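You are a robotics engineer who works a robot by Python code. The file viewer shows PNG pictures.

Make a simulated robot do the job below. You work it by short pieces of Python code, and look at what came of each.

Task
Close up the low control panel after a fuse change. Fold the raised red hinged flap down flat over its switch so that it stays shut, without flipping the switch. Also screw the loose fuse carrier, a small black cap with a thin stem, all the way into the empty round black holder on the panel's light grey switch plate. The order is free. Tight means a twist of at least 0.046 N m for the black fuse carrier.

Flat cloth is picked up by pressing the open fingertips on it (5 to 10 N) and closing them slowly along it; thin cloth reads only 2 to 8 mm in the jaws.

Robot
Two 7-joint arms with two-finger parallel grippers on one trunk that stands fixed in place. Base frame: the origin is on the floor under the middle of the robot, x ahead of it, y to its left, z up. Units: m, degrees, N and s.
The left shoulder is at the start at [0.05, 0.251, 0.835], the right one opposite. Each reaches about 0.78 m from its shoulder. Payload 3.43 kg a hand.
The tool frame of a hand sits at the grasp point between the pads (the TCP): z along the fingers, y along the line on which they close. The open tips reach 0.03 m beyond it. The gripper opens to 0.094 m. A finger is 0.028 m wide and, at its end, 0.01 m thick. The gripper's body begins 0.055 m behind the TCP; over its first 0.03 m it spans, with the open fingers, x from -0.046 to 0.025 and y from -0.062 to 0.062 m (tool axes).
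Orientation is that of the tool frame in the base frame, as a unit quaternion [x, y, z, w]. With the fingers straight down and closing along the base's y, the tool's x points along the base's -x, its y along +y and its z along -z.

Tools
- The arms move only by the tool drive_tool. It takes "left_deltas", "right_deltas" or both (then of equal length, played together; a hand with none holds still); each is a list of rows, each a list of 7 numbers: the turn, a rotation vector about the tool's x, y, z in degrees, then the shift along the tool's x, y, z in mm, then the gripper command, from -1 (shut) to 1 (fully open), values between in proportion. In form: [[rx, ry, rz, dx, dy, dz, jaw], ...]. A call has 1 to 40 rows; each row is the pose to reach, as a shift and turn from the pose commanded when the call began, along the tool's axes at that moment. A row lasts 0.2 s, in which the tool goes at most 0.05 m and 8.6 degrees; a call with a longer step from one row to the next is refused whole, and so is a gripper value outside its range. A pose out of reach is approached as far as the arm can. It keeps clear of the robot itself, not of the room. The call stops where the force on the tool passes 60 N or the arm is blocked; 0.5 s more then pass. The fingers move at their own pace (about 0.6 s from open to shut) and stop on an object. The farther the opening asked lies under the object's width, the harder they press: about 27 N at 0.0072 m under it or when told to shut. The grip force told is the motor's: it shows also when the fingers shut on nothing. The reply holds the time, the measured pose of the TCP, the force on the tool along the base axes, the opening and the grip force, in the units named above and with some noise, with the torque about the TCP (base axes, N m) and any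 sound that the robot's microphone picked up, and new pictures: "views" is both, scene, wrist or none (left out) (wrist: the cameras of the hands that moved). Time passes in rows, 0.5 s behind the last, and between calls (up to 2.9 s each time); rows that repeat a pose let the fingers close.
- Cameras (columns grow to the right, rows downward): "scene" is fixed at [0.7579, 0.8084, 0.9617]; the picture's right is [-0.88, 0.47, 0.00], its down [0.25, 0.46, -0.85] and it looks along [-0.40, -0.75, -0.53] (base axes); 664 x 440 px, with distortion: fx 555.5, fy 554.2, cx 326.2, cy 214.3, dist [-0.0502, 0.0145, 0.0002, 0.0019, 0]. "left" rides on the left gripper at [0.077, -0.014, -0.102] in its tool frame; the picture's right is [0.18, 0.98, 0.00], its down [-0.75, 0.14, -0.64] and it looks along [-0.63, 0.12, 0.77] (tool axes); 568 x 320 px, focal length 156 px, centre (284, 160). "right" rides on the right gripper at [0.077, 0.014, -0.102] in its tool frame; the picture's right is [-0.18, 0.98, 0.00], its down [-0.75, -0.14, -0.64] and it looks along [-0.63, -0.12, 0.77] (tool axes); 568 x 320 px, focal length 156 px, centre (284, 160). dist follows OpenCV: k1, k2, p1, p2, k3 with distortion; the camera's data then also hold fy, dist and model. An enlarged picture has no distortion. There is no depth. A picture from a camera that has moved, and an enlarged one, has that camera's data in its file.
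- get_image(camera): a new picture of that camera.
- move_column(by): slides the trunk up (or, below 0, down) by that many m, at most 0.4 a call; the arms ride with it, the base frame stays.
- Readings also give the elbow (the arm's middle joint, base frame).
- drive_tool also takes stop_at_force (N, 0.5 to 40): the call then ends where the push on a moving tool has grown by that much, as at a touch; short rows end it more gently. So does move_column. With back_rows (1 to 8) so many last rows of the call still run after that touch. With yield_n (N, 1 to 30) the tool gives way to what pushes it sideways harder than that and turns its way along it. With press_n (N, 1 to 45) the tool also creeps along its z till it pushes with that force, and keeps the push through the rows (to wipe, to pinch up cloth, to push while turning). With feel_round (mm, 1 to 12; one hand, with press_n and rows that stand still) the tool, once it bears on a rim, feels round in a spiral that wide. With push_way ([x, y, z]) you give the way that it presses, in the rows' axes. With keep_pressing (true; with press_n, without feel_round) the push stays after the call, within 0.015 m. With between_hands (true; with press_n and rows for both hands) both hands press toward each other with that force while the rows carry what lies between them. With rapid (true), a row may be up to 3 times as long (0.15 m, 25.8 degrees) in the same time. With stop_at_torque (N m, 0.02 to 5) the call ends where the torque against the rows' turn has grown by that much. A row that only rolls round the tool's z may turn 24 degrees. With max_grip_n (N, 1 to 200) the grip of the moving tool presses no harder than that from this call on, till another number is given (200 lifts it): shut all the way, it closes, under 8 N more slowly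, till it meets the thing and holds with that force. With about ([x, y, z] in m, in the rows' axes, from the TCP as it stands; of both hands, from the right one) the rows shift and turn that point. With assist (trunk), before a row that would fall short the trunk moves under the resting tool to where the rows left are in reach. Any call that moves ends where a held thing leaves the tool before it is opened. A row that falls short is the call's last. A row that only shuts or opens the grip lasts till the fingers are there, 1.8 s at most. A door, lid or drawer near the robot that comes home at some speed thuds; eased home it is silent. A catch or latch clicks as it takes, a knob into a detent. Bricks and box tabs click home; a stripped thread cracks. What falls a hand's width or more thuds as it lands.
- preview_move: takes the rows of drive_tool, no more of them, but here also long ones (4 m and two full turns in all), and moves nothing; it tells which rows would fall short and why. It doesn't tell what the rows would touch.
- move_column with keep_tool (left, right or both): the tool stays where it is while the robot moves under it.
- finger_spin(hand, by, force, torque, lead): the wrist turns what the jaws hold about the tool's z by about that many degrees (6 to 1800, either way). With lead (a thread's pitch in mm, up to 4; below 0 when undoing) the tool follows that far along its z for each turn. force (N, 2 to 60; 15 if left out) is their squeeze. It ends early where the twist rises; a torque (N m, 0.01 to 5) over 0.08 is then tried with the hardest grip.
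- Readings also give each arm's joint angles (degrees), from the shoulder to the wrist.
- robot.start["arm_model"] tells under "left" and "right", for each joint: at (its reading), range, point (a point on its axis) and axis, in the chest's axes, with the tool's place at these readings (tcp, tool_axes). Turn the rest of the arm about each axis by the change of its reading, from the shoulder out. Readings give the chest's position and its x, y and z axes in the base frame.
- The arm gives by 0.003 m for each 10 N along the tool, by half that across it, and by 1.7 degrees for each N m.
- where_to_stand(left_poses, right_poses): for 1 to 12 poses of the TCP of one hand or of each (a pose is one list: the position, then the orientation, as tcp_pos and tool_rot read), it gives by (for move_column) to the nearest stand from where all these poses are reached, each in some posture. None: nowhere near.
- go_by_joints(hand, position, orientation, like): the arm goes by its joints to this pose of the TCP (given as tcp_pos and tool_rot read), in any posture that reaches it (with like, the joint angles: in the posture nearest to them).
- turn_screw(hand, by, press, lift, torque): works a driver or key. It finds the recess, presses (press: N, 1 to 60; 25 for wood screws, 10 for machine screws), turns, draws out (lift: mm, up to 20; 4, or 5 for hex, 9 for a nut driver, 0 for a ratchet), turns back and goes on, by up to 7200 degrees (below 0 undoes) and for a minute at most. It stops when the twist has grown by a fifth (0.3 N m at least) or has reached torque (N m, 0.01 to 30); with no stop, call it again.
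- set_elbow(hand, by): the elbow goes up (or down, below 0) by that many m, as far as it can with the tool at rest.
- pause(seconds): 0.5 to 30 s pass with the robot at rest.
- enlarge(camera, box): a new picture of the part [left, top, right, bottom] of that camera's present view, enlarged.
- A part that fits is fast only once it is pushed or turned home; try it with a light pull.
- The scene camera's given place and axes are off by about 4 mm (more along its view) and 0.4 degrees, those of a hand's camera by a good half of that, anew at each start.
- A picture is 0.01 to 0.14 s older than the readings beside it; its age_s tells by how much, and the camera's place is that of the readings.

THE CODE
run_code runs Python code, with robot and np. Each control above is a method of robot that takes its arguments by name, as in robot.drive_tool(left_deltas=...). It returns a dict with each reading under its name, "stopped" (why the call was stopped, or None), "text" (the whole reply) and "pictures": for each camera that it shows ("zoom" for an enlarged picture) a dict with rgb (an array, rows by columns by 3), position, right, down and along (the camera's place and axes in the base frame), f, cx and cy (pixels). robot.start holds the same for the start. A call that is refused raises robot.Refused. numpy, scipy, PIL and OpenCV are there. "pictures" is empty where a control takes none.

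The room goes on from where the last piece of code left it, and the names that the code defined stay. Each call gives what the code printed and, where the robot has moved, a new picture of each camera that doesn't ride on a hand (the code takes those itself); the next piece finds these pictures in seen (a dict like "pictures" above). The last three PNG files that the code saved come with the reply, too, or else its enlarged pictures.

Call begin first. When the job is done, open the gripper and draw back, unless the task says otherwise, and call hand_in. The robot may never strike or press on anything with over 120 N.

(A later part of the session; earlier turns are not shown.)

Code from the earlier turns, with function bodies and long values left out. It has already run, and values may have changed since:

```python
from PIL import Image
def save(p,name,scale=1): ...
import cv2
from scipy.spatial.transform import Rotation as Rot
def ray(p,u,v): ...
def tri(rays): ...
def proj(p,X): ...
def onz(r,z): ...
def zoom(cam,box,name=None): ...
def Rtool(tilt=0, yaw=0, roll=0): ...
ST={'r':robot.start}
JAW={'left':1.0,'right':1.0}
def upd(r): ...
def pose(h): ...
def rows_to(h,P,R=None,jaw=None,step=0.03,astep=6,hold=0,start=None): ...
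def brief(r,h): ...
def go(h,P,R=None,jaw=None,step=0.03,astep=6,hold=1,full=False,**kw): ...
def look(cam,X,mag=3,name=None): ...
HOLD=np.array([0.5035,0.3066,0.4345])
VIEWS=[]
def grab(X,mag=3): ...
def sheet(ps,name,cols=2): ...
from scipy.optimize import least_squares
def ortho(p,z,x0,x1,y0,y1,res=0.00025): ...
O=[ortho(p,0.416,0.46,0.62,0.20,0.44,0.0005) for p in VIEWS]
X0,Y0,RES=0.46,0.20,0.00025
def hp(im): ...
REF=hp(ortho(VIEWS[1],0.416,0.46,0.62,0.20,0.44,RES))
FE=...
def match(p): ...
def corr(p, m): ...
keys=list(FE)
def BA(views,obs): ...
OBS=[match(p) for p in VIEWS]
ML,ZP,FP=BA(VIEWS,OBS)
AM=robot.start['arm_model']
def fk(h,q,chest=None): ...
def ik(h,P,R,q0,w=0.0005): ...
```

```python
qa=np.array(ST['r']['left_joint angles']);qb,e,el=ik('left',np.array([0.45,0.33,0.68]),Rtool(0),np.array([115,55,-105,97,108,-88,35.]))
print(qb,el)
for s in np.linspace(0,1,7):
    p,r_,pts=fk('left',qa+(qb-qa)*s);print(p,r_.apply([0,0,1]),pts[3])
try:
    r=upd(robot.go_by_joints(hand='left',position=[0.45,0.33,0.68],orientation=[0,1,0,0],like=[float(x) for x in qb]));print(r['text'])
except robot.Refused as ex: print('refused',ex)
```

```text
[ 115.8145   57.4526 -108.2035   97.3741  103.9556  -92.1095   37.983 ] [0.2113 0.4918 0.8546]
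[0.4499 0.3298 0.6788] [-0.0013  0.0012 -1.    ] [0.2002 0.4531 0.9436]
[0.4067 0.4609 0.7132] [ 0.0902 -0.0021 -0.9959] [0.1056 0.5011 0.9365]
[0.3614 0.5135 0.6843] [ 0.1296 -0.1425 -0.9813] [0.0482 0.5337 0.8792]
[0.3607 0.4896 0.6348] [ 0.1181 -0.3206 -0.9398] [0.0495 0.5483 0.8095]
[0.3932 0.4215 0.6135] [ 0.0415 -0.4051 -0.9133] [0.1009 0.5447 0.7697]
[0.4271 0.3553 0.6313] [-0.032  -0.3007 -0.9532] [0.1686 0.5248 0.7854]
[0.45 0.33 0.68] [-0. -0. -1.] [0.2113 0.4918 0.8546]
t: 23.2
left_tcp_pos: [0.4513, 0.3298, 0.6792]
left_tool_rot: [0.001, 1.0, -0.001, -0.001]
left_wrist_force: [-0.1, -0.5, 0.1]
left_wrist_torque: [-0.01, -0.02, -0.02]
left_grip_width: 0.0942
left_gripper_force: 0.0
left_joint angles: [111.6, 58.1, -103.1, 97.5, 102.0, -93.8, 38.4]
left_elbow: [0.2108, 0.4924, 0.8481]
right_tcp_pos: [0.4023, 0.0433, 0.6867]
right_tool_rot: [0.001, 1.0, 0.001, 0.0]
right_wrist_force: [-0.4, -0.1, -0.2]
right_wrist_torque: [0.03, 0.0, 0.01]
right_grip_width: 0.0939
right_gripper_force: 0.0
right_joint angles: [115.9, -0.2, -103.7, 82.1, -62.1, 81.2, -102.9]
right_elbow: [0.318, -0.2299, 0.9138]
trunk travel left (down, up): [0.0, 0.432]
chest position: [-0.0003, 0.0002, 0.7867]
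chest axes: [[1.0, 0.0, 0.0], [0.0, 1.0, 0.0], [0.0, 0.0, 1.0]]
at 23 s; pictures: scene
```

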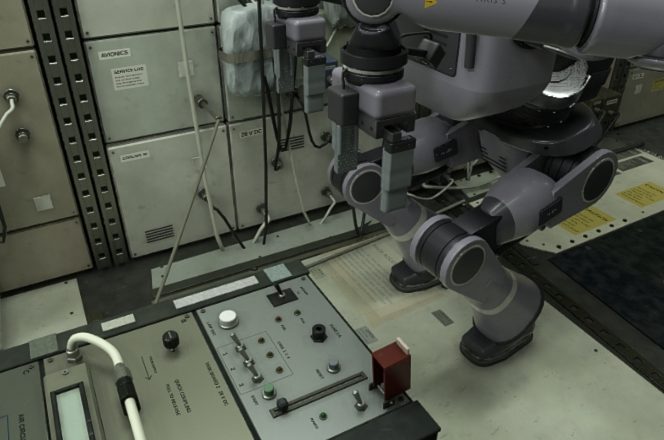

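```python
FLAPV=[];HV=[];CV=[]
def shots():
    grab([0.52,0.31,0.416],2.5)
    FLAPV.append(look('left',[0.49,0.437,0.455],3))
    HV.append(look('left',HOLD,6))
for P,R in [([0.56,0.33,0.57],Rtool(0)),([0.52,0.31,0.51],Rtool(0)),([0.51,0.31,0.52],Rtool(30)),([0.47,0.26,0.54],Rtool(25,30)),([0.47,0.36,0.58],Rtool(25,-30))]:
    go('left',P,R,astep=7,hold=2);shots()
sheet(VIEWS[5:],'s.png');sheet(FLAPV,'s2.png');sheet(HV,'s3.png')
OBS=[match(p) for p in VIEWS];print([len(o) for o in OBS])
ML,ZP,FP=BA(VIEWS,OBS);print(FP)
```

```text
t 25.0 stop None pos [0.56   0.3306 0.5707] q [ 0.002  1.    -0.001 -0.001] F [0.2, -0.5, -0.6] T [0.0, -0.01, 0.01] w 0.0942 g 0.0
t 26.1 stop None pos [0.5198 0.3112 0.5094] q [-0.003  1.     0.002  0.003] F [0.2, 0.4, 0.3] T [0.02, -0.01, 0.01] w 0.0942 g 0.1
t 27.6 stop None pos [0.5106 0.3082 0.5216] q [-0.001  0.966 -0.002  0.258] F [0.6, 0.3, 0.0] T [0.03, -0.05, 0.0] w 0.0942 g 0.1
t 29.2 stop None pos [0.4688 0.2599 0.5396] q [-0.253  0.942  0.059  0.211] F [-0.6, -0.4, -0.5] T [-0.03, -0.01, 0.01] w 0.0942 g 0.1
t 31.5 stop None pos [0.4716 0.3627 0.5783] q [ 0.254  0.942 -0.06   0.21 ] F [-0.4, 0.5, -0.3] T [-0.01, 0.0, 0.03] w 0.0942 g 0.1
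[8, 8, 7, 8, 7, 8, 8, 7, 8, 8]
mount [ 2.3412  1.9639 -0.2472] [ 0.0828 -0.0259  0.0226] sd [0.4843 0.7683 1.0612] z 0.42134097010973376 0.0009202451235992405 cost 16.352595295723454 190
view offs [[ 0.4862 -0.0892  0.2454]
 [-1.0938  1.1595 -0.4759]
 [ 0.2536  0.2188 -0.1467]
 [-0.5787  0.4878 -0.1362]
 [ 0.1066 -0.4852  0.2534]
 [ 0.5518 -0.0402 -0.8134]
 [ 0.483   0.4795  0.4452]
 [-0.0612 -0.2586  0.3199]
 [-0.2505 -1.0225 -0.1897]
 [ 0.103  -0.4498  0.4978]]
{'fuse': array([0.4785, 0.3074]), 'pass': array([0.51  , 0.2676]), 'fail': array([0.54  , 0.2677]), 'reset': array([0.535 , 0.3674]), 'code': array([0.5576, 0.3065]), 'c1': array([0.565 , 0.2618]), 'c2': array([0.5649, 0.3512]), 'dim': array([0.4687, 0.3958])}
at 32 s; pictures: scene, s.png, s2.png, s3.png
```

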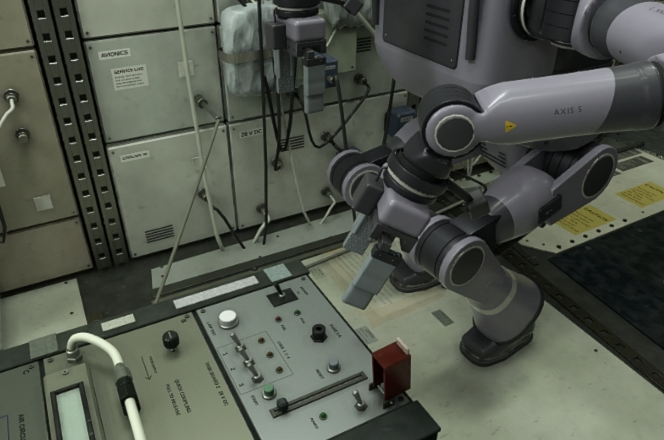

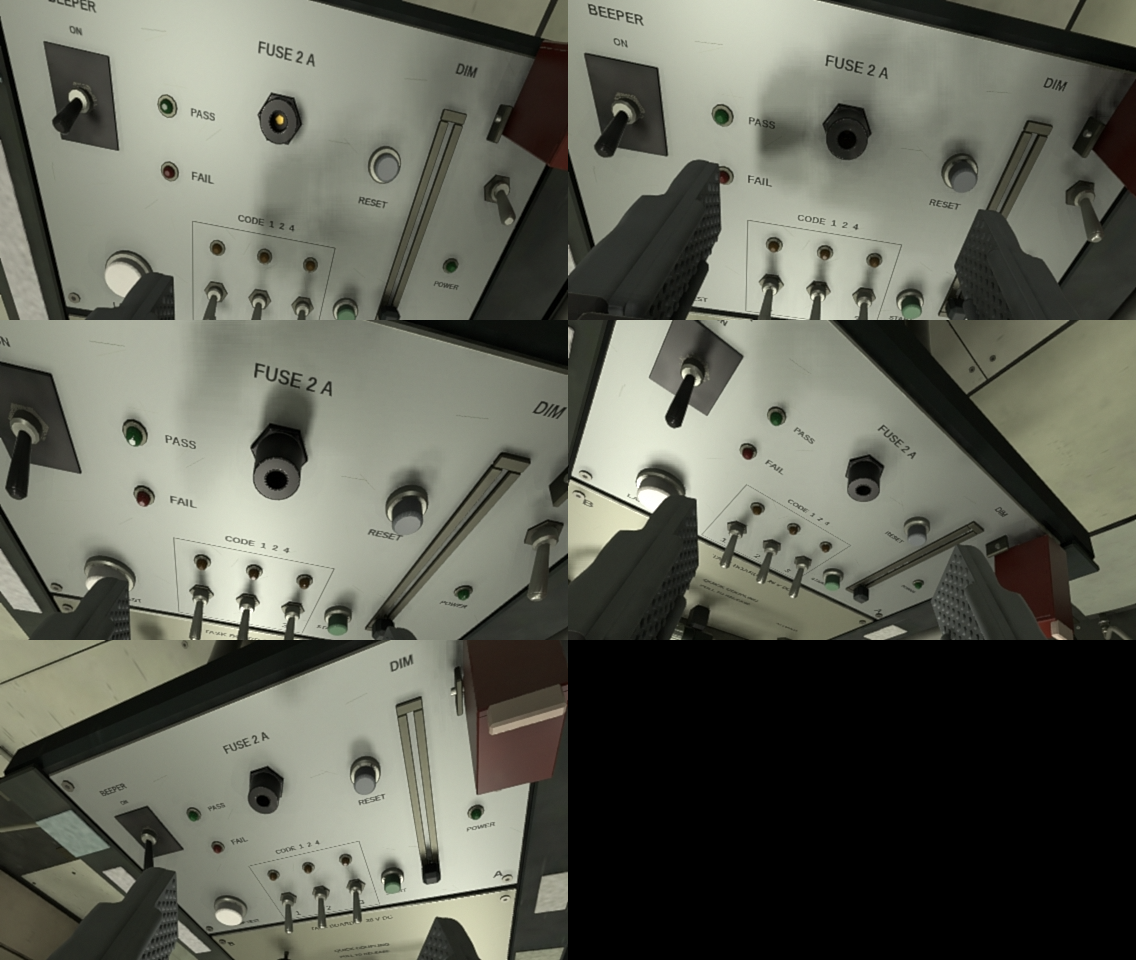

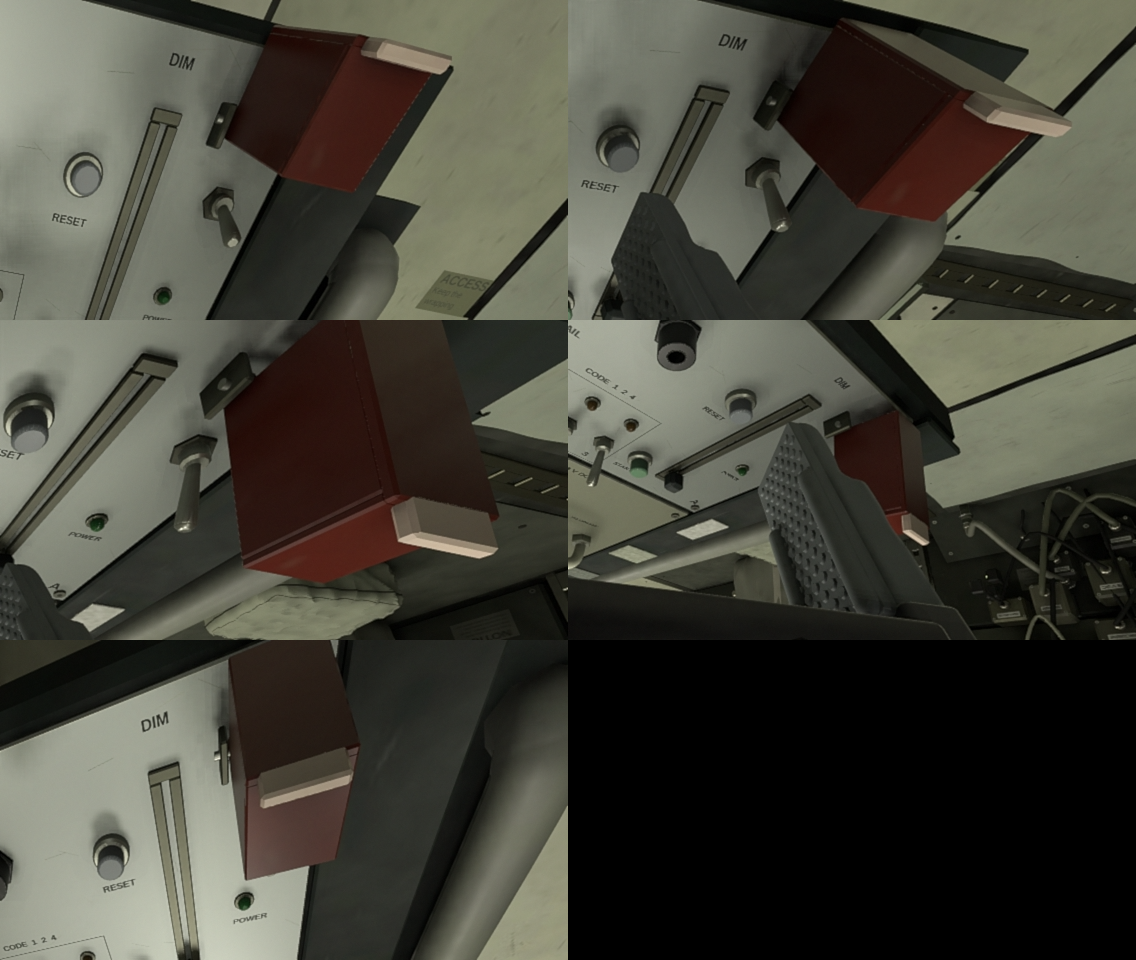

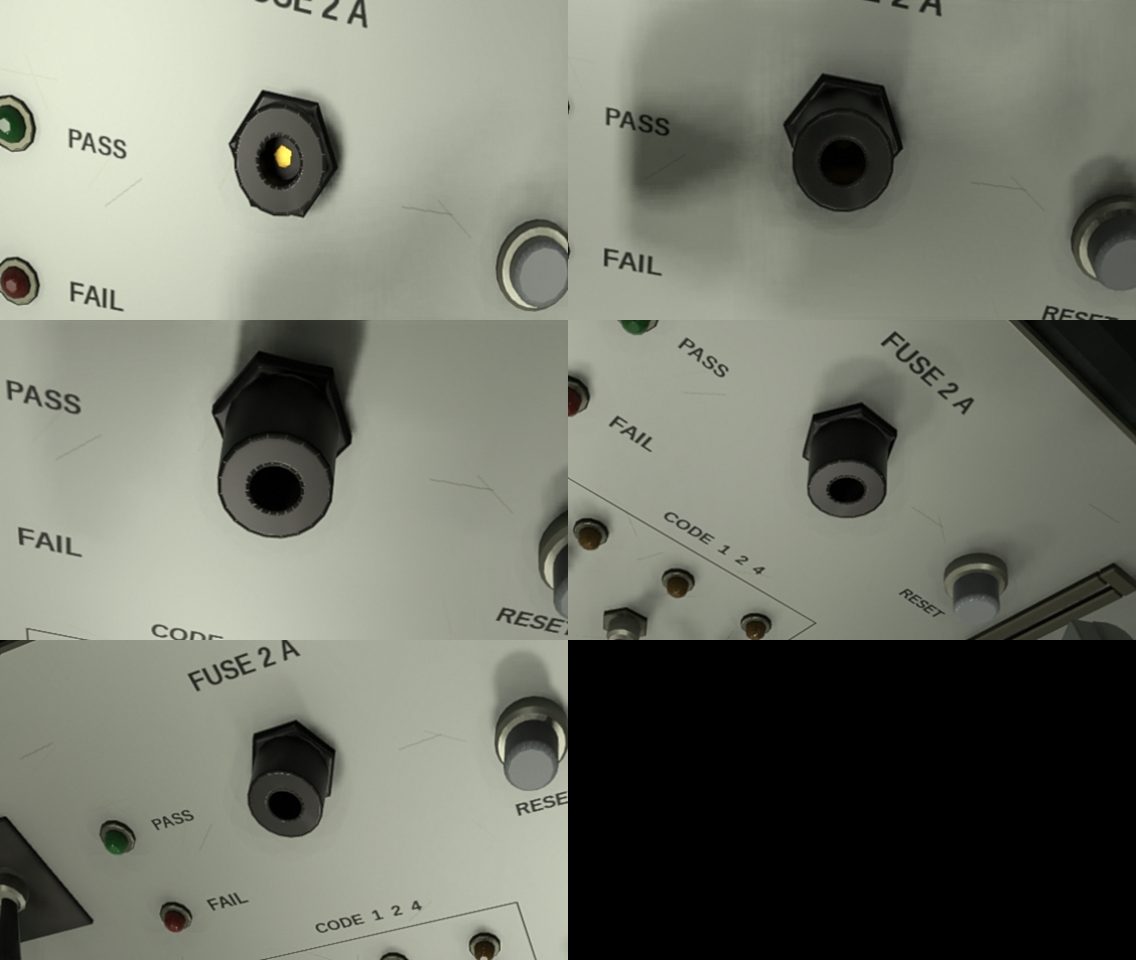

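```python
def T(obs):
    X,e=tri([ray(corr(p,ML),u,v) for p,u,v in obs]);return X,np.round(np.array(e)*1000,1)
X,e=T([(HV[0],280,160),(HV[1],275,161),(HV[2],275,167),(HV[3],279,169),(HV[4],285,164)]);print('holder',X,e);HOLD=X
F=FLAPV
for k,o in {'A':[(F[0],281,177),(F[1],290,207),(F[2],244,248),(F[4],245,240)],
 'B':[(F[0],355,191),(F[1],367,220),(F[2],325,263),(F[4],335,220)],
 'C':[(F[0],362,36),(F[1],402,91),(F[2],400,176),(F[4],248,141)],
 'pin':[(F[0],220,125),(F[1],204,105),(F[2],225,66),(F[4],218,116)],
 'D':[(F[0],227,139),(F[1],212,120),(F[2],225,84)],
 'E':[(F[0],274,24),(F[1],273,19)],
 'tabtip+y':[(F[0],451,59),(F[1],503,122),(F[2],497,226),(F[4],352,132)],
 'tog':[(F[0],232,242),(F[1],213,225),(F[2],184,206)],
 'togbase':[(F[0],219,203),(F[1],195,174),(F[2],193,130)]}.items(): print(k,*T(o))
p=corr(HV[2],ML);d=(HOLD-p['position'])@p['along'];print('outer',114*d/p['f'],'hole',50*d/p['f'],58*d/p['f'])
```

```text
holder [0.5039 0.3078 0.4374] [0.2 0.8 0.  0.6 0.7]
A [0.4941 0.4225 0.4888] [0.3 0.4 0.4 0.2]
B [0.4937 0.4498 0.4892] [0.8 0.9 0.2 0.4]
C [0.4577 0.4228 0.4928] [0.6 0.2 0.6 0.3]
pin [0.4846 0.4188 0.4279] [0.8 0.3 0.1 0.7]
D [0.4892 0.4241 0.4291] [0.5 0.1 0.6]
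E [0.4524 0.4218 0.4336] [0.5 0.5]
tabtip+y [0.4587 0.4469 0.5001] [0.7 0.8 0.3 0.8]
tog [0.524  0.4367 0.4495] [0.6 0.7 0.5]
togbase [0.5141 0.4362 0.4217] [0.7 0.4 0.3]
outer 0.018420527410823367 hole 0.008079178688957618 0.009371847279190836
at 32 s; pictures: none, as the robot has not moved
```

```python
HG=np.array([0.4846,0.4363,0.428]);WTOP=0.0326
def flap_pose(phi,gap=0.0,u=0.047,tilt=None):
    th=min(max(phi,0),30) if tilt is None else tilt
    R=Rtool(th);f=np.radians(phi)
    eu=np.array([np.cos(f),0,np.sin(f)]);ew=np.array([-np.sin(f),0,np.cos(f)])
    tx=R.apply([1,0,0]);tz=R.apply([0,0,1])
    sup=0.012*abs(tx@ew)
    tip=HG+eu*(u-0.006*abs(tx@ew))+ew*(WTOP+gap+sup)
    return tip-tz*0.03,R
P,R=flap_pose(85,0.015);print(P)
go('left',[P[0]-0.01,P[1],0.58],R,jaw=-1,hold=3)
go('left',P,R,step=0.015,hold=1,stop_at_force=6)
zs=zoom('scene',[310,270,480,440],'z.png')
zl=look('left',[0.46,0.4363,0.47],2,'z2.png')
```

```text
[0.4161 0.4363 0.5009]
t 33.4 stop None pos [0.4043 0.4336 0.583 ] q [-0.003  0.966  0.002  0.258] F [0.7, -0.6, -0.3] T [0.03, 0.0, -0.01] w 0.0001 g 19.3
t 37.1 stop None pos [0.4163 0.437  0.4998] q [0.002 0.966 0.    0.258] F [0.8, -0.6, -0.2] T [-0.02, 0.0, -0.02] w 0.0001 g 18.6
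at 37 s; pictures: scene, z.png, z2.png
```

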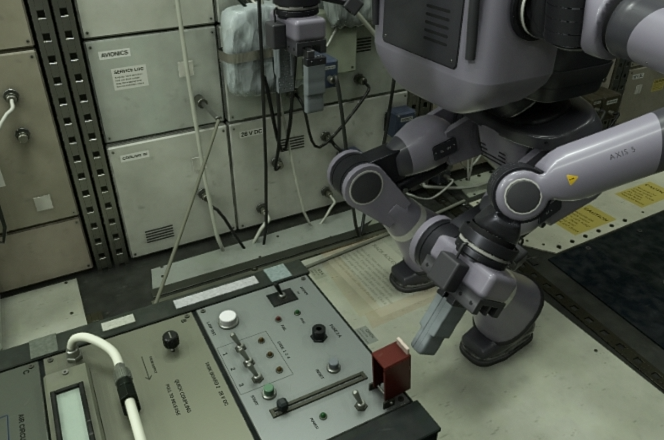

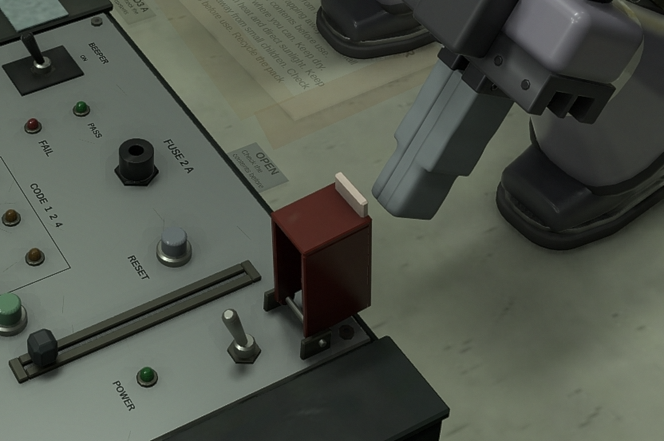

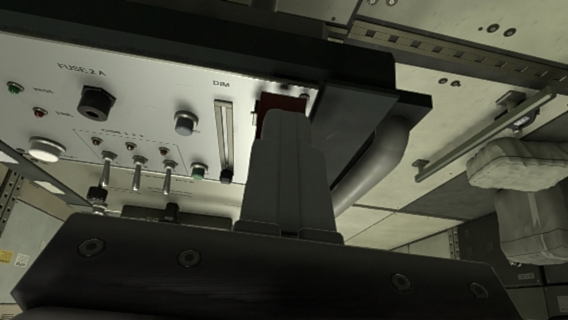

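```python
def path(h,poses,jaw=None,full=False,**kw):
    p0,R0_=pose(h);j=JAW[h] if jaw is None else jaw;JAW[h]=j
    rows=[[float(x) for x in list((R0_.inv()*R).as_rotvec(degrees=True))+list(R0_.inv().apply(np.array(P)-p0)*1000)+[j]] for P,R in poses]
    r=upd(robot.drive_tool(**{h+'_deltas':rows},views='none',**kw))
    if full: print(r['text'])
    else: brief(r,h)
    extra=[l for l in r['text'].split('\n') if not l.startswith(('left_','right_','t:','chest','trunk','left joints','right joints'))]
    if extra and not full: print(extra)
    return r
ps=[flap_pose(85,g) for g in [0.011,0.007,0.003,0]]+[flap_pose(a) for a in np.arange(82,49,-3)]
r=path('left',ps,stop_at_force=8)
zs=zoom('scene',[310,270,480,440],'z.png')
```

```text
t 40.5 stop None pos [0.4684 0.4363 0.5125] q [0.002 0.966 0.    0.258] F [-0.2, -0.1, 0.7] T [0.02, 0.02, -0.02] w 0.0001 g 18.7
at 41 s; pictures: scene, z.png
```

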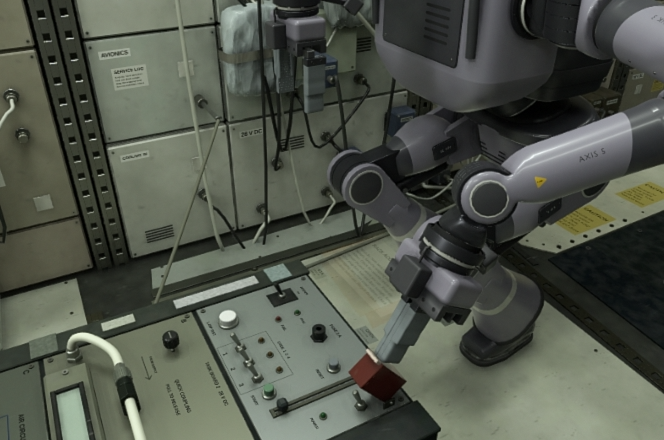

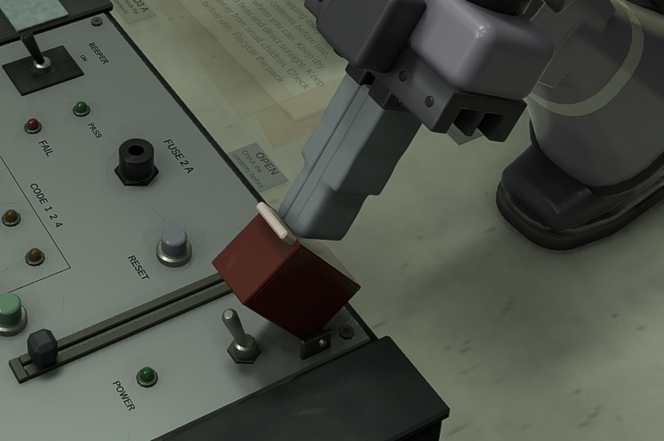

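```python
ps=[flap_pose(a) for a in np.arange(50,7,-3)]
r=path('left',ps+[ps[-1]]*2,stop_at_force=8)
zs=zoom('scene',[310,270,480,440],'z.png')
```

```text
t 44.1 stop None pos [0.5225 0.4375 0.4968] q [0.    0.998 0.002 0.069] F [0.8, 0.0, -0.2] T [0.03, -0.05, 0.01] w 0.0001 g 18.7
['heard: click']
at 44 s; pictures: scene, z.png
```

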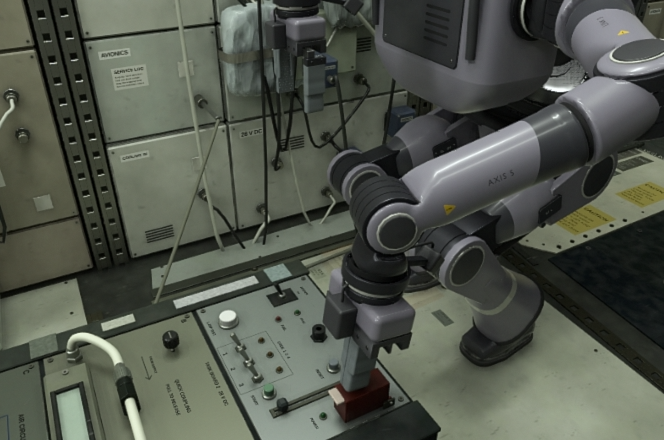

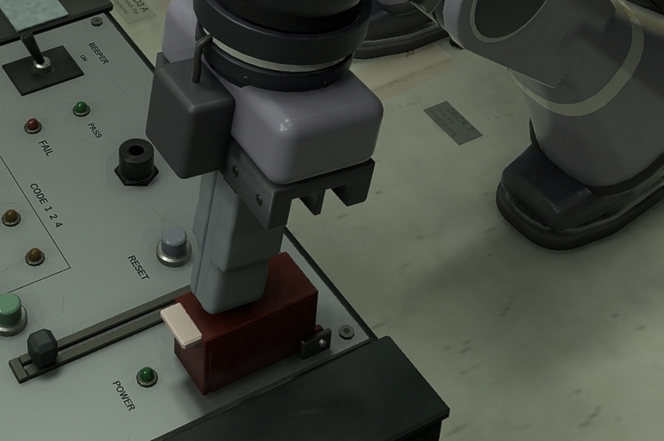

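```python
go('left',[0.529,0.4363,0.497],Rtool(0),hold=1)
ps=[([0.529,0.4363,z],Rtool(0)) for z in np.arange(0.496,0.484,-0.001)]
r=path('left',ps,stop_at_force=4)
r=upd(robot.pause(seconds=0.5));brief(r,'left')
go('left',[0.529,0.4363,0.56],Rtool(0),hold=2)
zs=zoom('scene',[310,330,420,440],'z.png')
```

```text
t 44.9 stop None pos [0.5286 0.4343 0.4958] q [-0.001  1.    -0.004  0.003] F [-0.5, 0.7, 0.0] T [-0.03, -0.01, -0.01] w 0.0001 g 19.0
t 47.8 stop stopped in row 12 (left hand): the force on the tool changed by as much as was asked; the commanded pose now lies on the row's line, as far along as the tool got pos [0.5288 0.4381 0.4879] q [ 0.     1.     0.003 -0.003] F [0.0, -0.2, 0.7] T [-0.01, 0.0, 0.04] w 0.0001 g 19.0
["stopped in row 12 (left hand): the force on the tool changed by as much as was asked; the commanded pose now lies on the row's line, as far along as the tool got"]
t 48.3 stop None pos [0.5288 0.4381 0.4879] q [ 0.     1.     0.003 -0.003] F [0.5, 0.2, 0.7] T [0.02, 0.0, 0.02] w 0.0001 g 19.1
t 49.3 stop None pos [0.5275 0.4349 0.5609] q [0.002 1.    0.001 0.001] F [0.3, -0.1, -0.3] T [0.01, -0.02, -0.01] w 0.0001 g 19.0
at 49 s; pictures: scene, z.png
```

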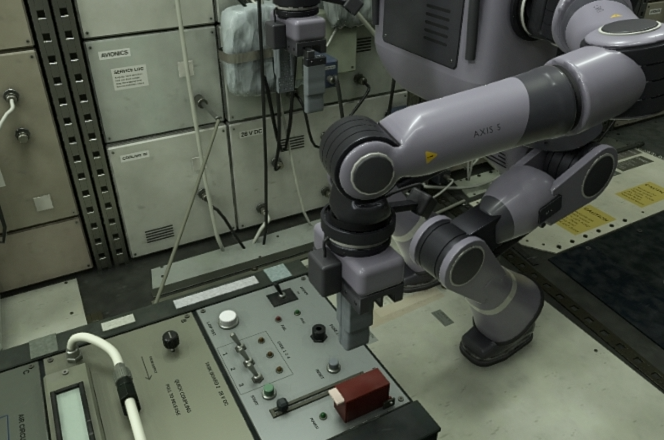

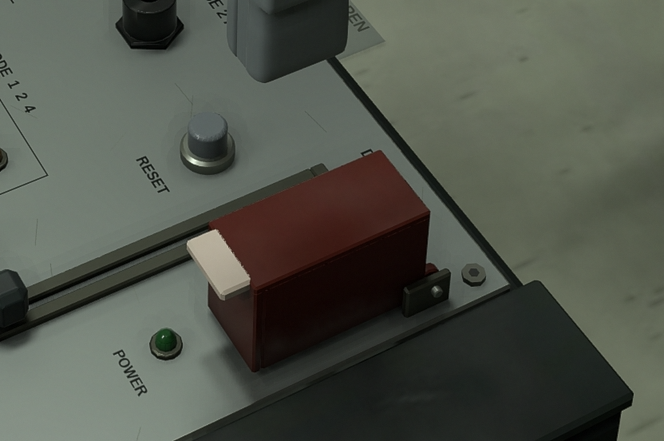

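```python
CAR=np.array([0.687,0.243,0.44])
CV=[]
for P,R in [([0.60,0.33,0.57],Rtool(25,-35)),([0.60,0.20,0.55],Rtool(30,20)),([0.66,0.243,0.53],Rtool(28))]:
    go('left',P,R,jaw=1,astep=7,hold=2);CV.append(look('left',CAR,6))
    grab([0.55,0.29,0.42],2)
sheet(CV,'s.png')
print(ST['r']['text'])
```

```text
t 51.4 stop None pos [0.6029 0.3292 0.5695] q [ 0.291  0.931 -0.066  0.208] F [-0.1, -0.1, -0.6] T [-0.02, -0.01, 0.02] w 0.0943 g 0.0
t 53.6 stop None pos [0.599  0.202  0.5516] q [-0.167  0.951  0.046  0.255] F [-0.3, 0.4, 0.2] T [-0.02, 0.0, 0.0] w 0.0943 g 0.2
t 54.8 stop None pos [0.6623 0.243  0.5302] q [ 0.001  0.97  -0.001  0.243] F [0.4, 0.1, -0.6] T [0.06, 0.03, 0.02] w 0.0943 g 0.0
t: 54.8
left_tcp_pos: [0.6623, 0.243, 0.5302]
left_tool_rot: [0.001, 0.97, -0.001, 0.243]
left_wrist_force: [0.4, 0.1, -0.6]
left_mean force: [0.47, -0.06, -0.23]
left_wrist_torque: [0.06, 0.03, 0.02]
left_grip_width: 0.0943
left_gripper_force: 0.0
left_joint angles: [81.1, 26.8, -97.0, 56.5, 72.4, -53.0, 37.6]
left_elbow: [0.3208, 0.3703, 0.7671]
right_tcp_pos: [0.4024, 0.0433, 0.6869]
right_tool_rot: [0.001, 1.0, 0.001, 0.0]
right_wrist_force: [0.1, -0.2, 0.4]
right_mean force: [0.08, 0.02, 0.18]
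right_wrist_torque: [0.0, -0.01, -0.03]
right_grip_width: 0.0939
right_gripper_force: 0.1
right_joint angles: [113.9, -0.4, -105.5, 83.4, -64.0, 78.5, -102.0]
right_elbow: [0.3248, -0.2299, 0.9257]
left joints allow a turn about the tool's z of: [210.0, -140.0]
trunk travel left (down, up): [-0.026, 0.406]
chest position: [0.0007, -0.0003, 0.8111]
chest axes: [[1.0, 0.0, 0.0], [0.0, 1.0, 0.0], [0.0, 0.0, 1.0]]
at 55 s; pictures: scene, s.png
```

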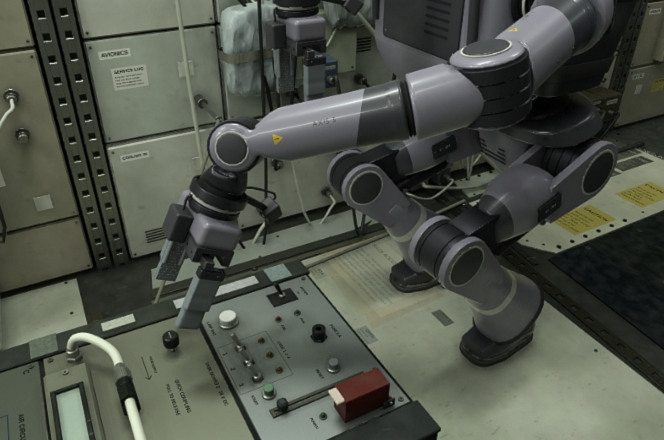

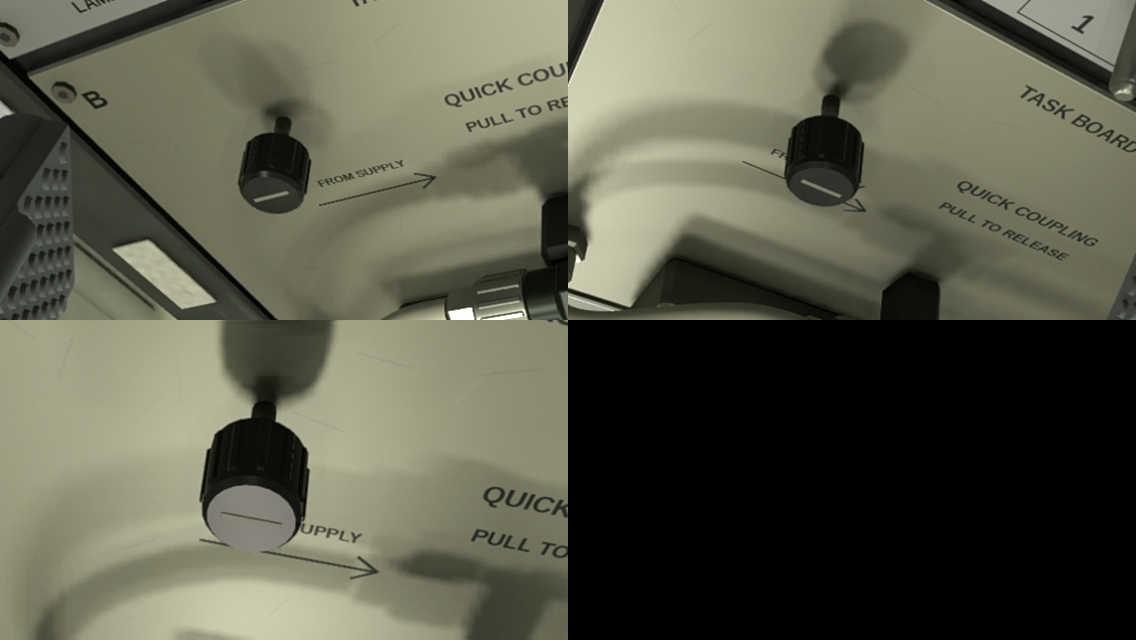

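```python
top,e=T([(CV[0],271,196),(CV[1],253,189),(CV[2],252,198)]);print('top',top,e)
ft,e=T([(CV[0],283,123),(CV[1],263,101),(CV[2],264,90)]);print('foot',ft,e)
def circ(c,r,axis=(0,0,1),n=48):
    a=np.array(axis,float);a/=np.linalg.norm(a);e1=np.cross(a,[0,1,0]);e1/=np.linalg.norm(e1);e2=np.cross(a,e1)
    t=np.linspace(0,2*np.pi,n);return np.array(c)+r*(np.outer(np.cos(t),e1)+np.outer(np.sin(t),e2))
def draw(p,curves,sc=2,m=None):
    q=p if m is None else corr(p,m)
    im=cv2.resize(np.asarray(p['rgb']).astype(np.uint8),None,fx=sc,fy=sc,interpolation=cv2.INTER_CUBIC)
    im=(255*(im/255.)**0.6).astype(np.uint8)
    for c in curves:
        for X in c:
            u,v=proj(q,X)*sc; cv2.circle(im,(int(round(u)),int(round(v))),1,(255,0,0),-1)
    return im
cs=[circ(top,0.0095),circ(top-[0,0,0.0015],0.011),circ(top-[0,0,0.018],0.011),circ([top[0],top[1],0.421],0.0028)]
ims=[draw(p,cs,2,ML)[100:520,320:720] for p in CV]
sheet(ims,'s.png',3)
```

```text
top [0.6906 0.2395 0.4501] [0.6 0.6 1.2]
foot [0.6905 0.2393 0.421 ] [0.8 0.3 1. ]
at 55 s; pictures: s.png
```

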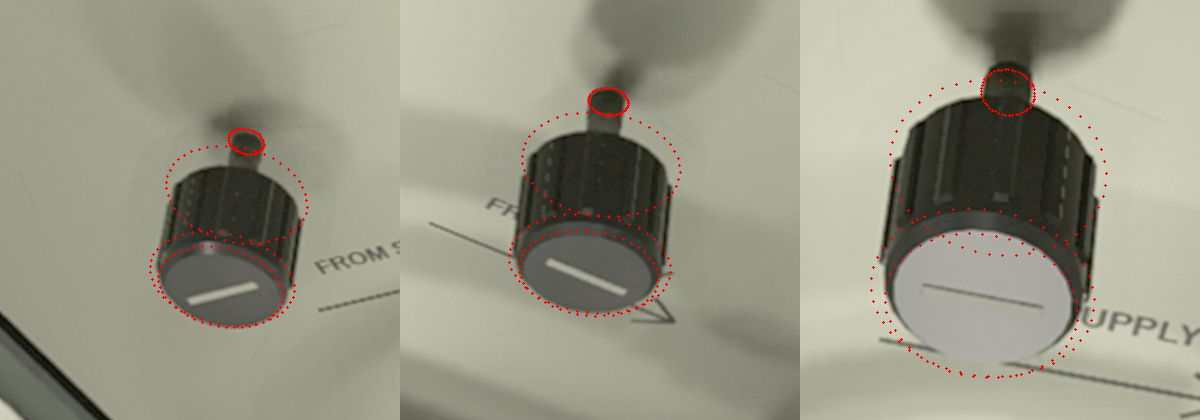

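```python
CAR=np.array([0.6905,0.2394,0.442])
RG=Rtool(30);PG=CAR-RG.apply([0,0,0.020]);print(PG)
def jw(w): return w/0.047-1
print(robot.preview_move(left_deltas=rows_to('left',PG,RG,step=0.01))['text'])
go('left',PG+[0,0,0.035],RG,jaw=jw(0.036),step=0.015,hold=3)
c1=look('left',CAR,4,'z1.png');s1=look('scene',CAR+[0,0,0.01],6,'z2.png')
print(ST['r']['left_joint angles'],ST['r']['chest position'])
```

```text
[0.6805 0.2394 0.4593]
every row is in reach
t 56.0 stop None pos [0.6785 0.2384 0.4933] q [-0.003  0.966 -0.001  0.258] F [-0.1, -0.1, 0.5] T [-0.01, 0.01, 0.03] w 0.0362 g 0.0
[76.5, 21.2, -96.2, 45.9, 71.3, -47.2, 34.8] [0.0007, -0.0003, 0.8111]
at 56 s; pictures: scene, z1.png, z2.png
```

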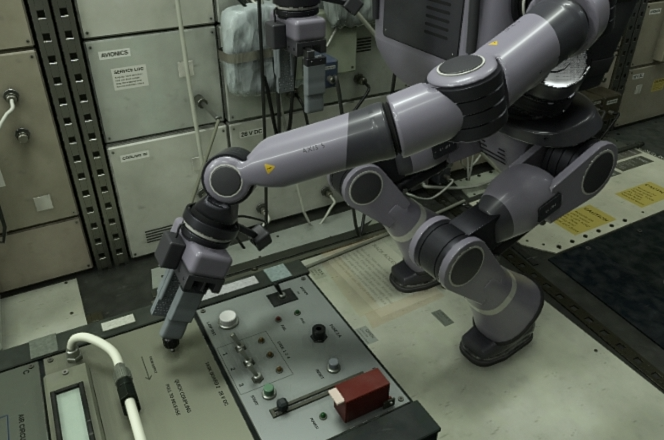

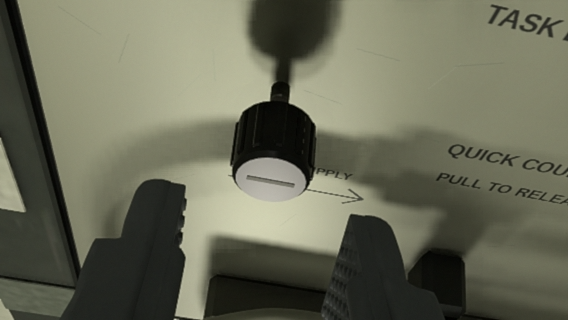

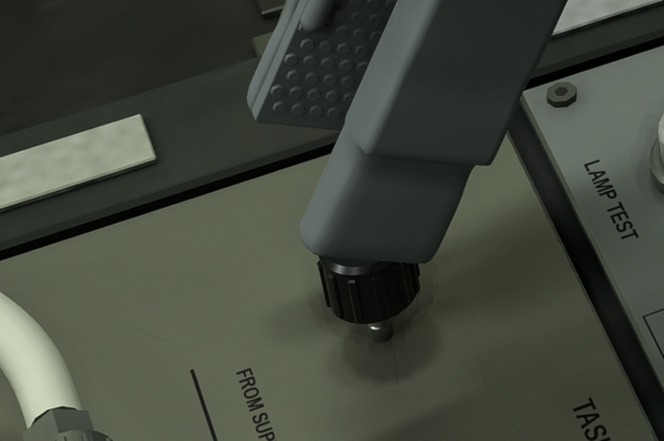

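```python
def tool2base(x,h='left'):
    p,R=pose(h);return p+R.apply(x)
def base2tool(X,h='left'):
    p,R=pose(h);return R.inv().apply(np.array(X)-p)
q=corr(c1,ML)
Xt=onz(ray(q,270.5,181),0.450);print('top',Xt,base2tool(Xt))
w=ST['r']['left_grip_width']/2
def padcurves(w):
    cs=[]
    for s in [-1,1]:
        cs.append([tool2base([x,s*w,0.028]) for x in np.linspace(-0.014,0.014,15)])
        for x in [-0.014,0.014]: cs.append([tool2base([x,s*w,z]) for z in np.linspace(0,0.028,15)])
    return cs
Image.fromarray(draw(c1,padcurves(w)+[circ([0.6905,0.2394,0.450],0.0085),circ([0.6905,0.2394,0.421],0.0025)],2,ML)).save('z.png')
```

```text
top [0.6908 0.2392 0.45  ] [0.011  0.0009 0.0436]
at 56 s; pictures: z.png
```

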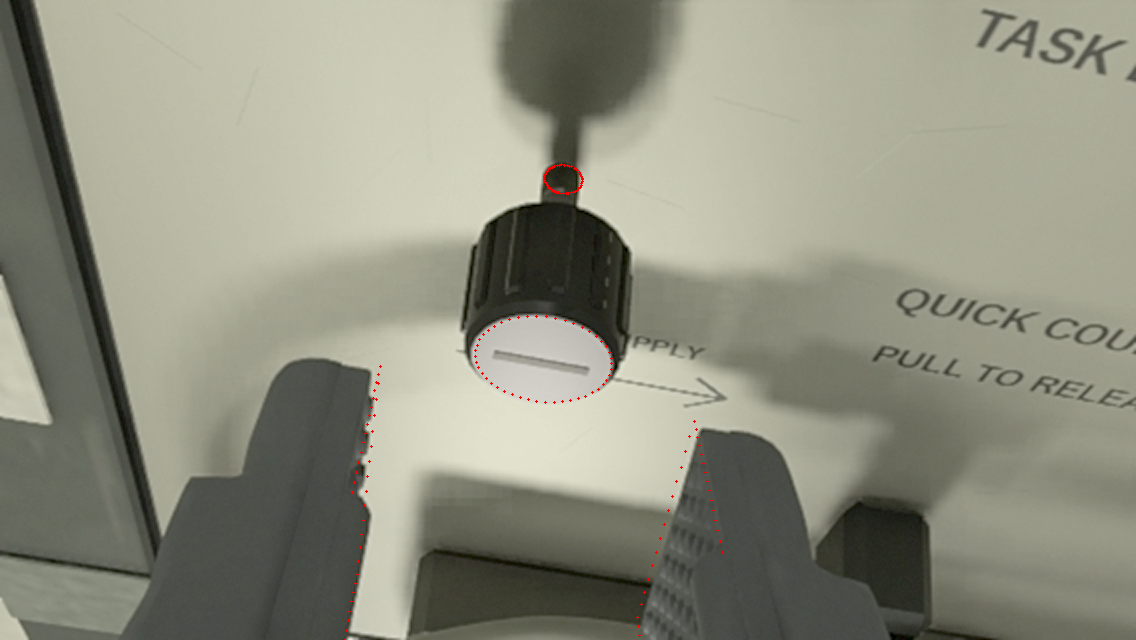

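```python
PG=np.array([0.6807,0.2393,0.4595])
go('left',PG,RG,step=0.004,hold=2,stop_at_force=4)
c1=look('left',CAR,4);s1=look('scene',CAR+[0,0,0.0],6,'z2.png')
Image.fromarray(draw(c1,[circ([0.6907,0.2393,0.450],0.0085),circ([0.6907,0.2393,0.421],0.0025)],2,ML)).save('z.png')
print(base2tool([0.6907,0.2393,0.442]),ST['r']['left_joint angles'],ST['r']['chest position'])
```

```text
t 58.5 stop None pos [0.6798 0.2405 0.4587] q [ 0.001  0.966 -0.002  0.258] F [0.8, 0.5, 0.3] T [0.03, -0.02, -0.04] w 0.0362 g 0.1
[-0.0011 -0.0011  0.0199] [72.3, 17.6, -94.8, 37.9, 72.2, -43.4, 29.9] [0.0007, -0.0003, 0.8111]
at 59 s; pictures: scene, z2.png, z.png
```

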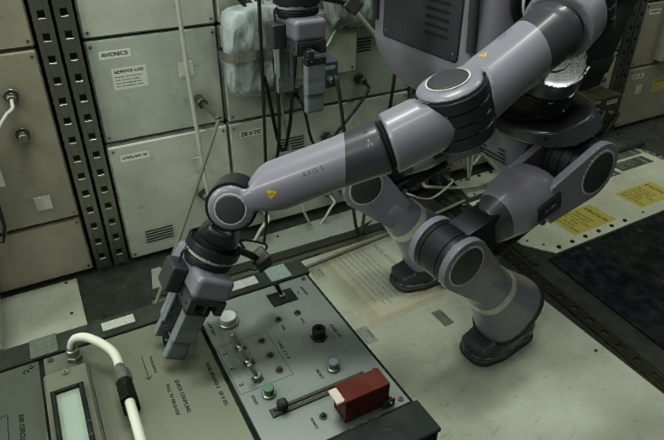

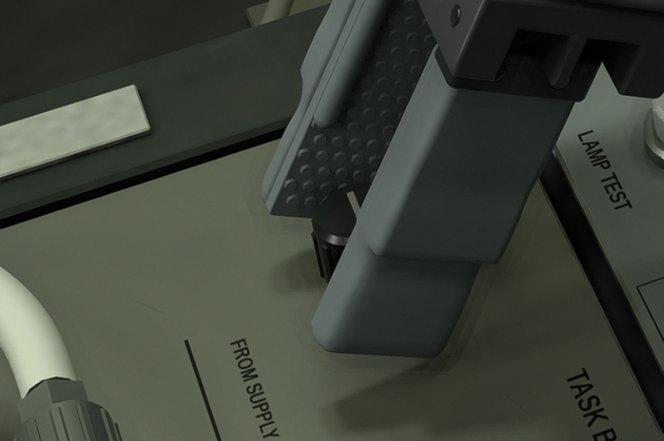

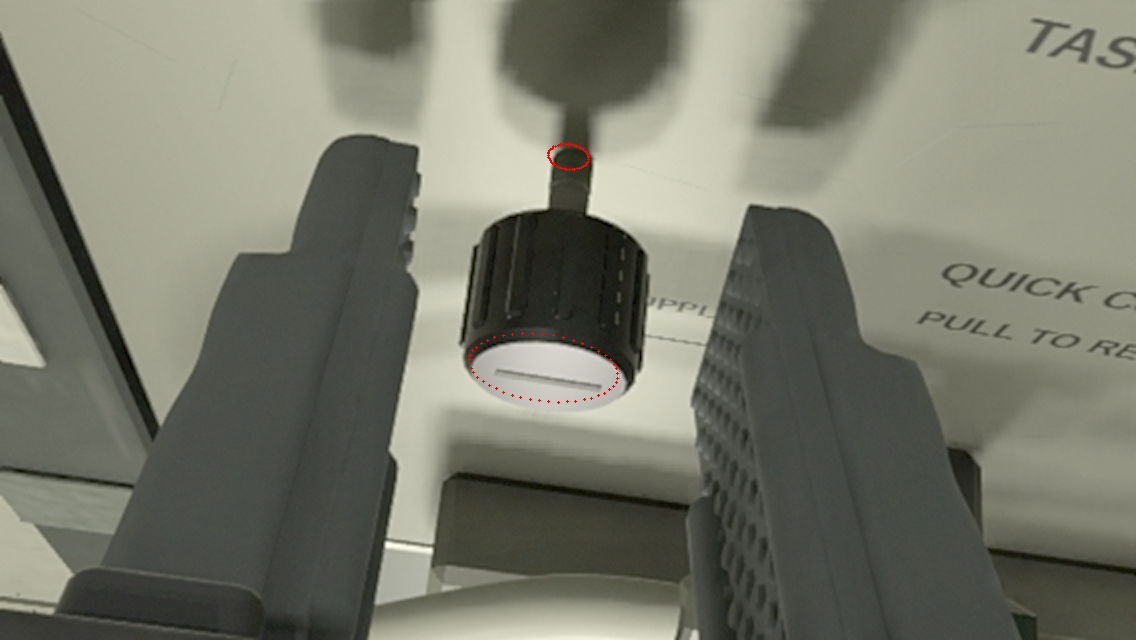

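```python
def mv(d=(0,0,0),rv=(0,0,0),h='left',n=None,hold=1,jaw=None,step=0.003,full=False,**kw):
    # relative to the commanded pose; d in m and rv in degrees, both in base axes
    p0,R=pose(h);d=R.inv().apply(d)*1000;rv=R.inv().apply(rv)
    if jaw is not None: JAW[h]=jaw
    if n is None:n=int(max(1,np.ceil(np.linalg.norm(d)/1000/step),np.ceil(np.linalg.norm(rv)/4)))
    rows=[[float(x) for x in list(rv*i/n)+list(d*i/n)+[JAW[h]]] for i in range(1,n+1)]
    r=upd(robot.drive_tool(**{h+'_deltas':rows+[rows[-1]]*hold},views='none',**kw))
    if full: print(r['text'])
    else:
        brief(r,h)
        extra=[l for l in r['text'].split('\n') if not l.startswith(('left_','right_','t:','chest','trunk','left joints','right joints','stopped'))]
        if h+'_mean force' in r: extra.append(('mean',r[h+'_mean force']))
        if extra: print('   ',extra)
    return r
mv([0.0003,-0.0007,0],jaw=jw(0.027),hold=3)
c1=look('left',CAR,4)
mv(jaw=-1,hold=7,max_grip_n=20)
c2=look('left',CAR,4)
sheet([c1,c2],'s.png')
```

```text
t 59.9 stop None pos [0.68   0.2402 0.4595] q [ 0.001  0.966 -0.002  0.258] F [0.5, 0.5, 0.3] T [0.02, -0.01, -0.02] w 0.0271 g 0.1
    [('mean', [-0.06, 0.49, 0.3])]
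t 62.1 stop None pos [0.68   0.2403 0.4595] q [ 0.001  0.966 -0.001  0.258] F [-0.2, -0.2, -0.4] T [0.0, -0.01, 0.02] w 0.0185 g 15.9
    [('mean', [0.12, -0.01, -0.01])]
at 62 s; pictures: scene, s.png
```

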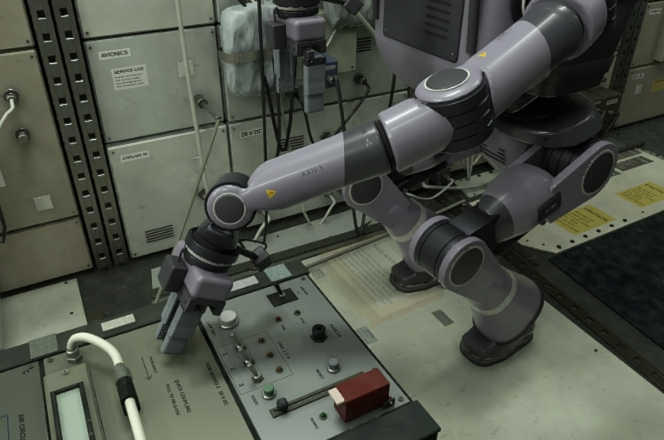

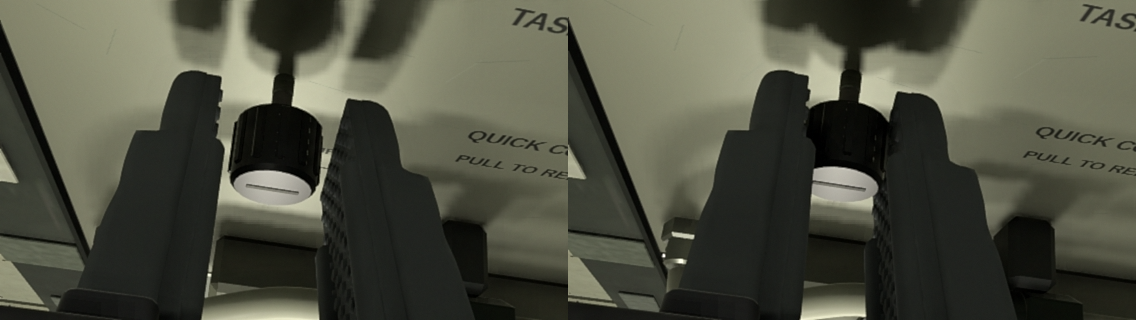

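```python
g0=look('left',tool2base([0,0,0.025]),6);POSE_G=pose('left')
mv([0,0,0.01],step=0.002,stop_at_force=6)
mv([-0.01,0,0.045],step=0.012,hold=2)
g1=look('left',tool2base([0,0,0.025]),6)
s1=look('scene',tool2base([0,0,0.025]),6,'z2.png')
sheet([g0,g1],'s.png')
```

```text
t 63.7 stop None pos [0.6797 0.2403 0.4694] q [ 0.001  0.966 -0.001  0.258] F [-0.4, -0.3, -0.2] T [-0.02, 0.0, 0.03] w 0.0185 g 15.8
t 64.9 stop None pos [0.6692 0.24   0.5144] q [ 0.001  0.966 -0.002  0.258] F [-1.3, 0.6, 0.6] T [0.01, 0.02, 0.0] w 0.0185 g 16.1
    [('mean', [-0.3, -0.01, 0.27])]
at 65 s; pictures: scene, z2.png, s.png
```

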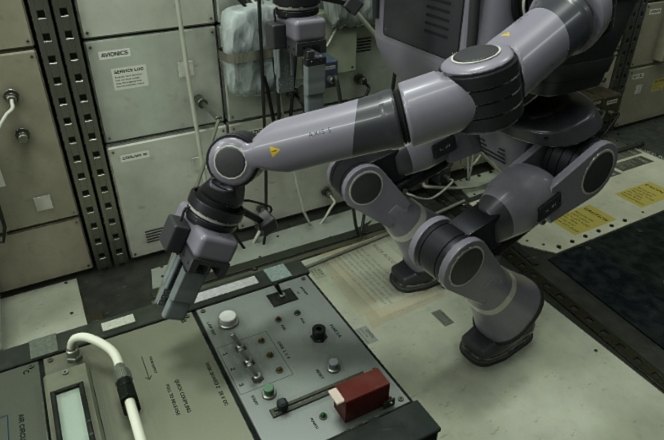

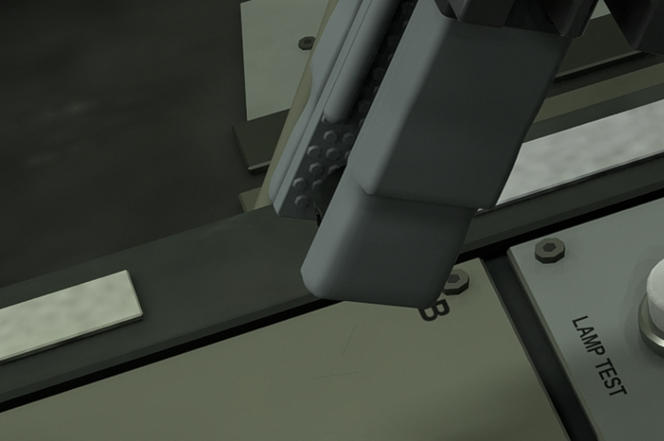

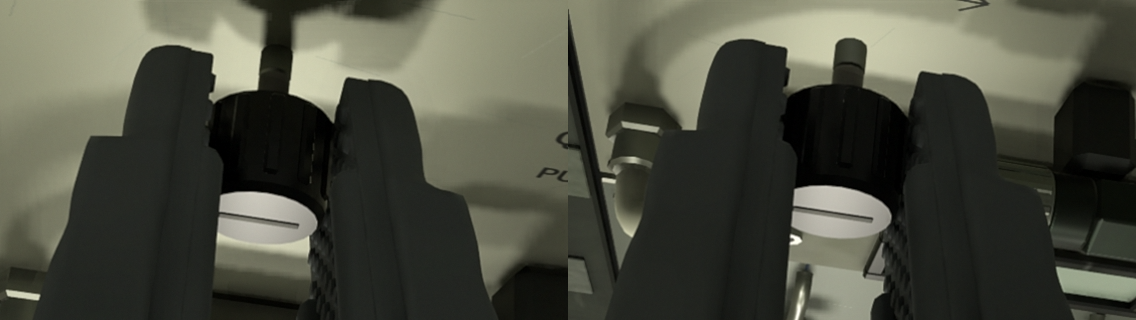

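```python
go('left',[0.56,0.28,0.54],RG,step=0.02,hold=1)
RR=Rtool(50,76);PR=np.array([0.43,0.0,0.49])-RR.apply([0.077,0.014,-0.102]);print(PR)
rows=rows_to('right',[PR[0],PR[1]-0.03,0.60],RR)
print(robot.preview_move(right_deltas=rows)['text'])
rp=robot.get_image(camera='right')['pictures']['right'];save(rp,'z.png',2)
sc=robot.start['pictures']['scene']
print('rod floor',tri([ray(sc,157,302),ray(rp,252.5,126)]),'rod top',tri([ray(sc,219,121),ray(rp,90,110)]))
```

```text
t 66.6 stop None pos [0.5606 0.2788 0.5408] q [0.002 0.965 0.003 0.261] F [-0.8, -0.2, -0.6] T [-0.02, 0.04, -0.03] w 0.0185 g 15.8
[0.4745 0.1205 0.4834]
right hand would fall short: row 15 (row 15: joint 7 at its end (1 is at the shoulder); short by 0.007 m and 5.0 degrees; another posture of the arm reaches the last pose; with assist the robot looks for a place from which the rows are in reach)
rod floor (array([ 0.6337, -0.1486,  0.1738]), [0.018965897427454158, 0.018965897427454068]) rod top (array([ 0.3865, -0.4095,  0.4471]), [0.0094403921082111, 0.009440392108211086])
at 67 s; pictures: scene, z.png
```

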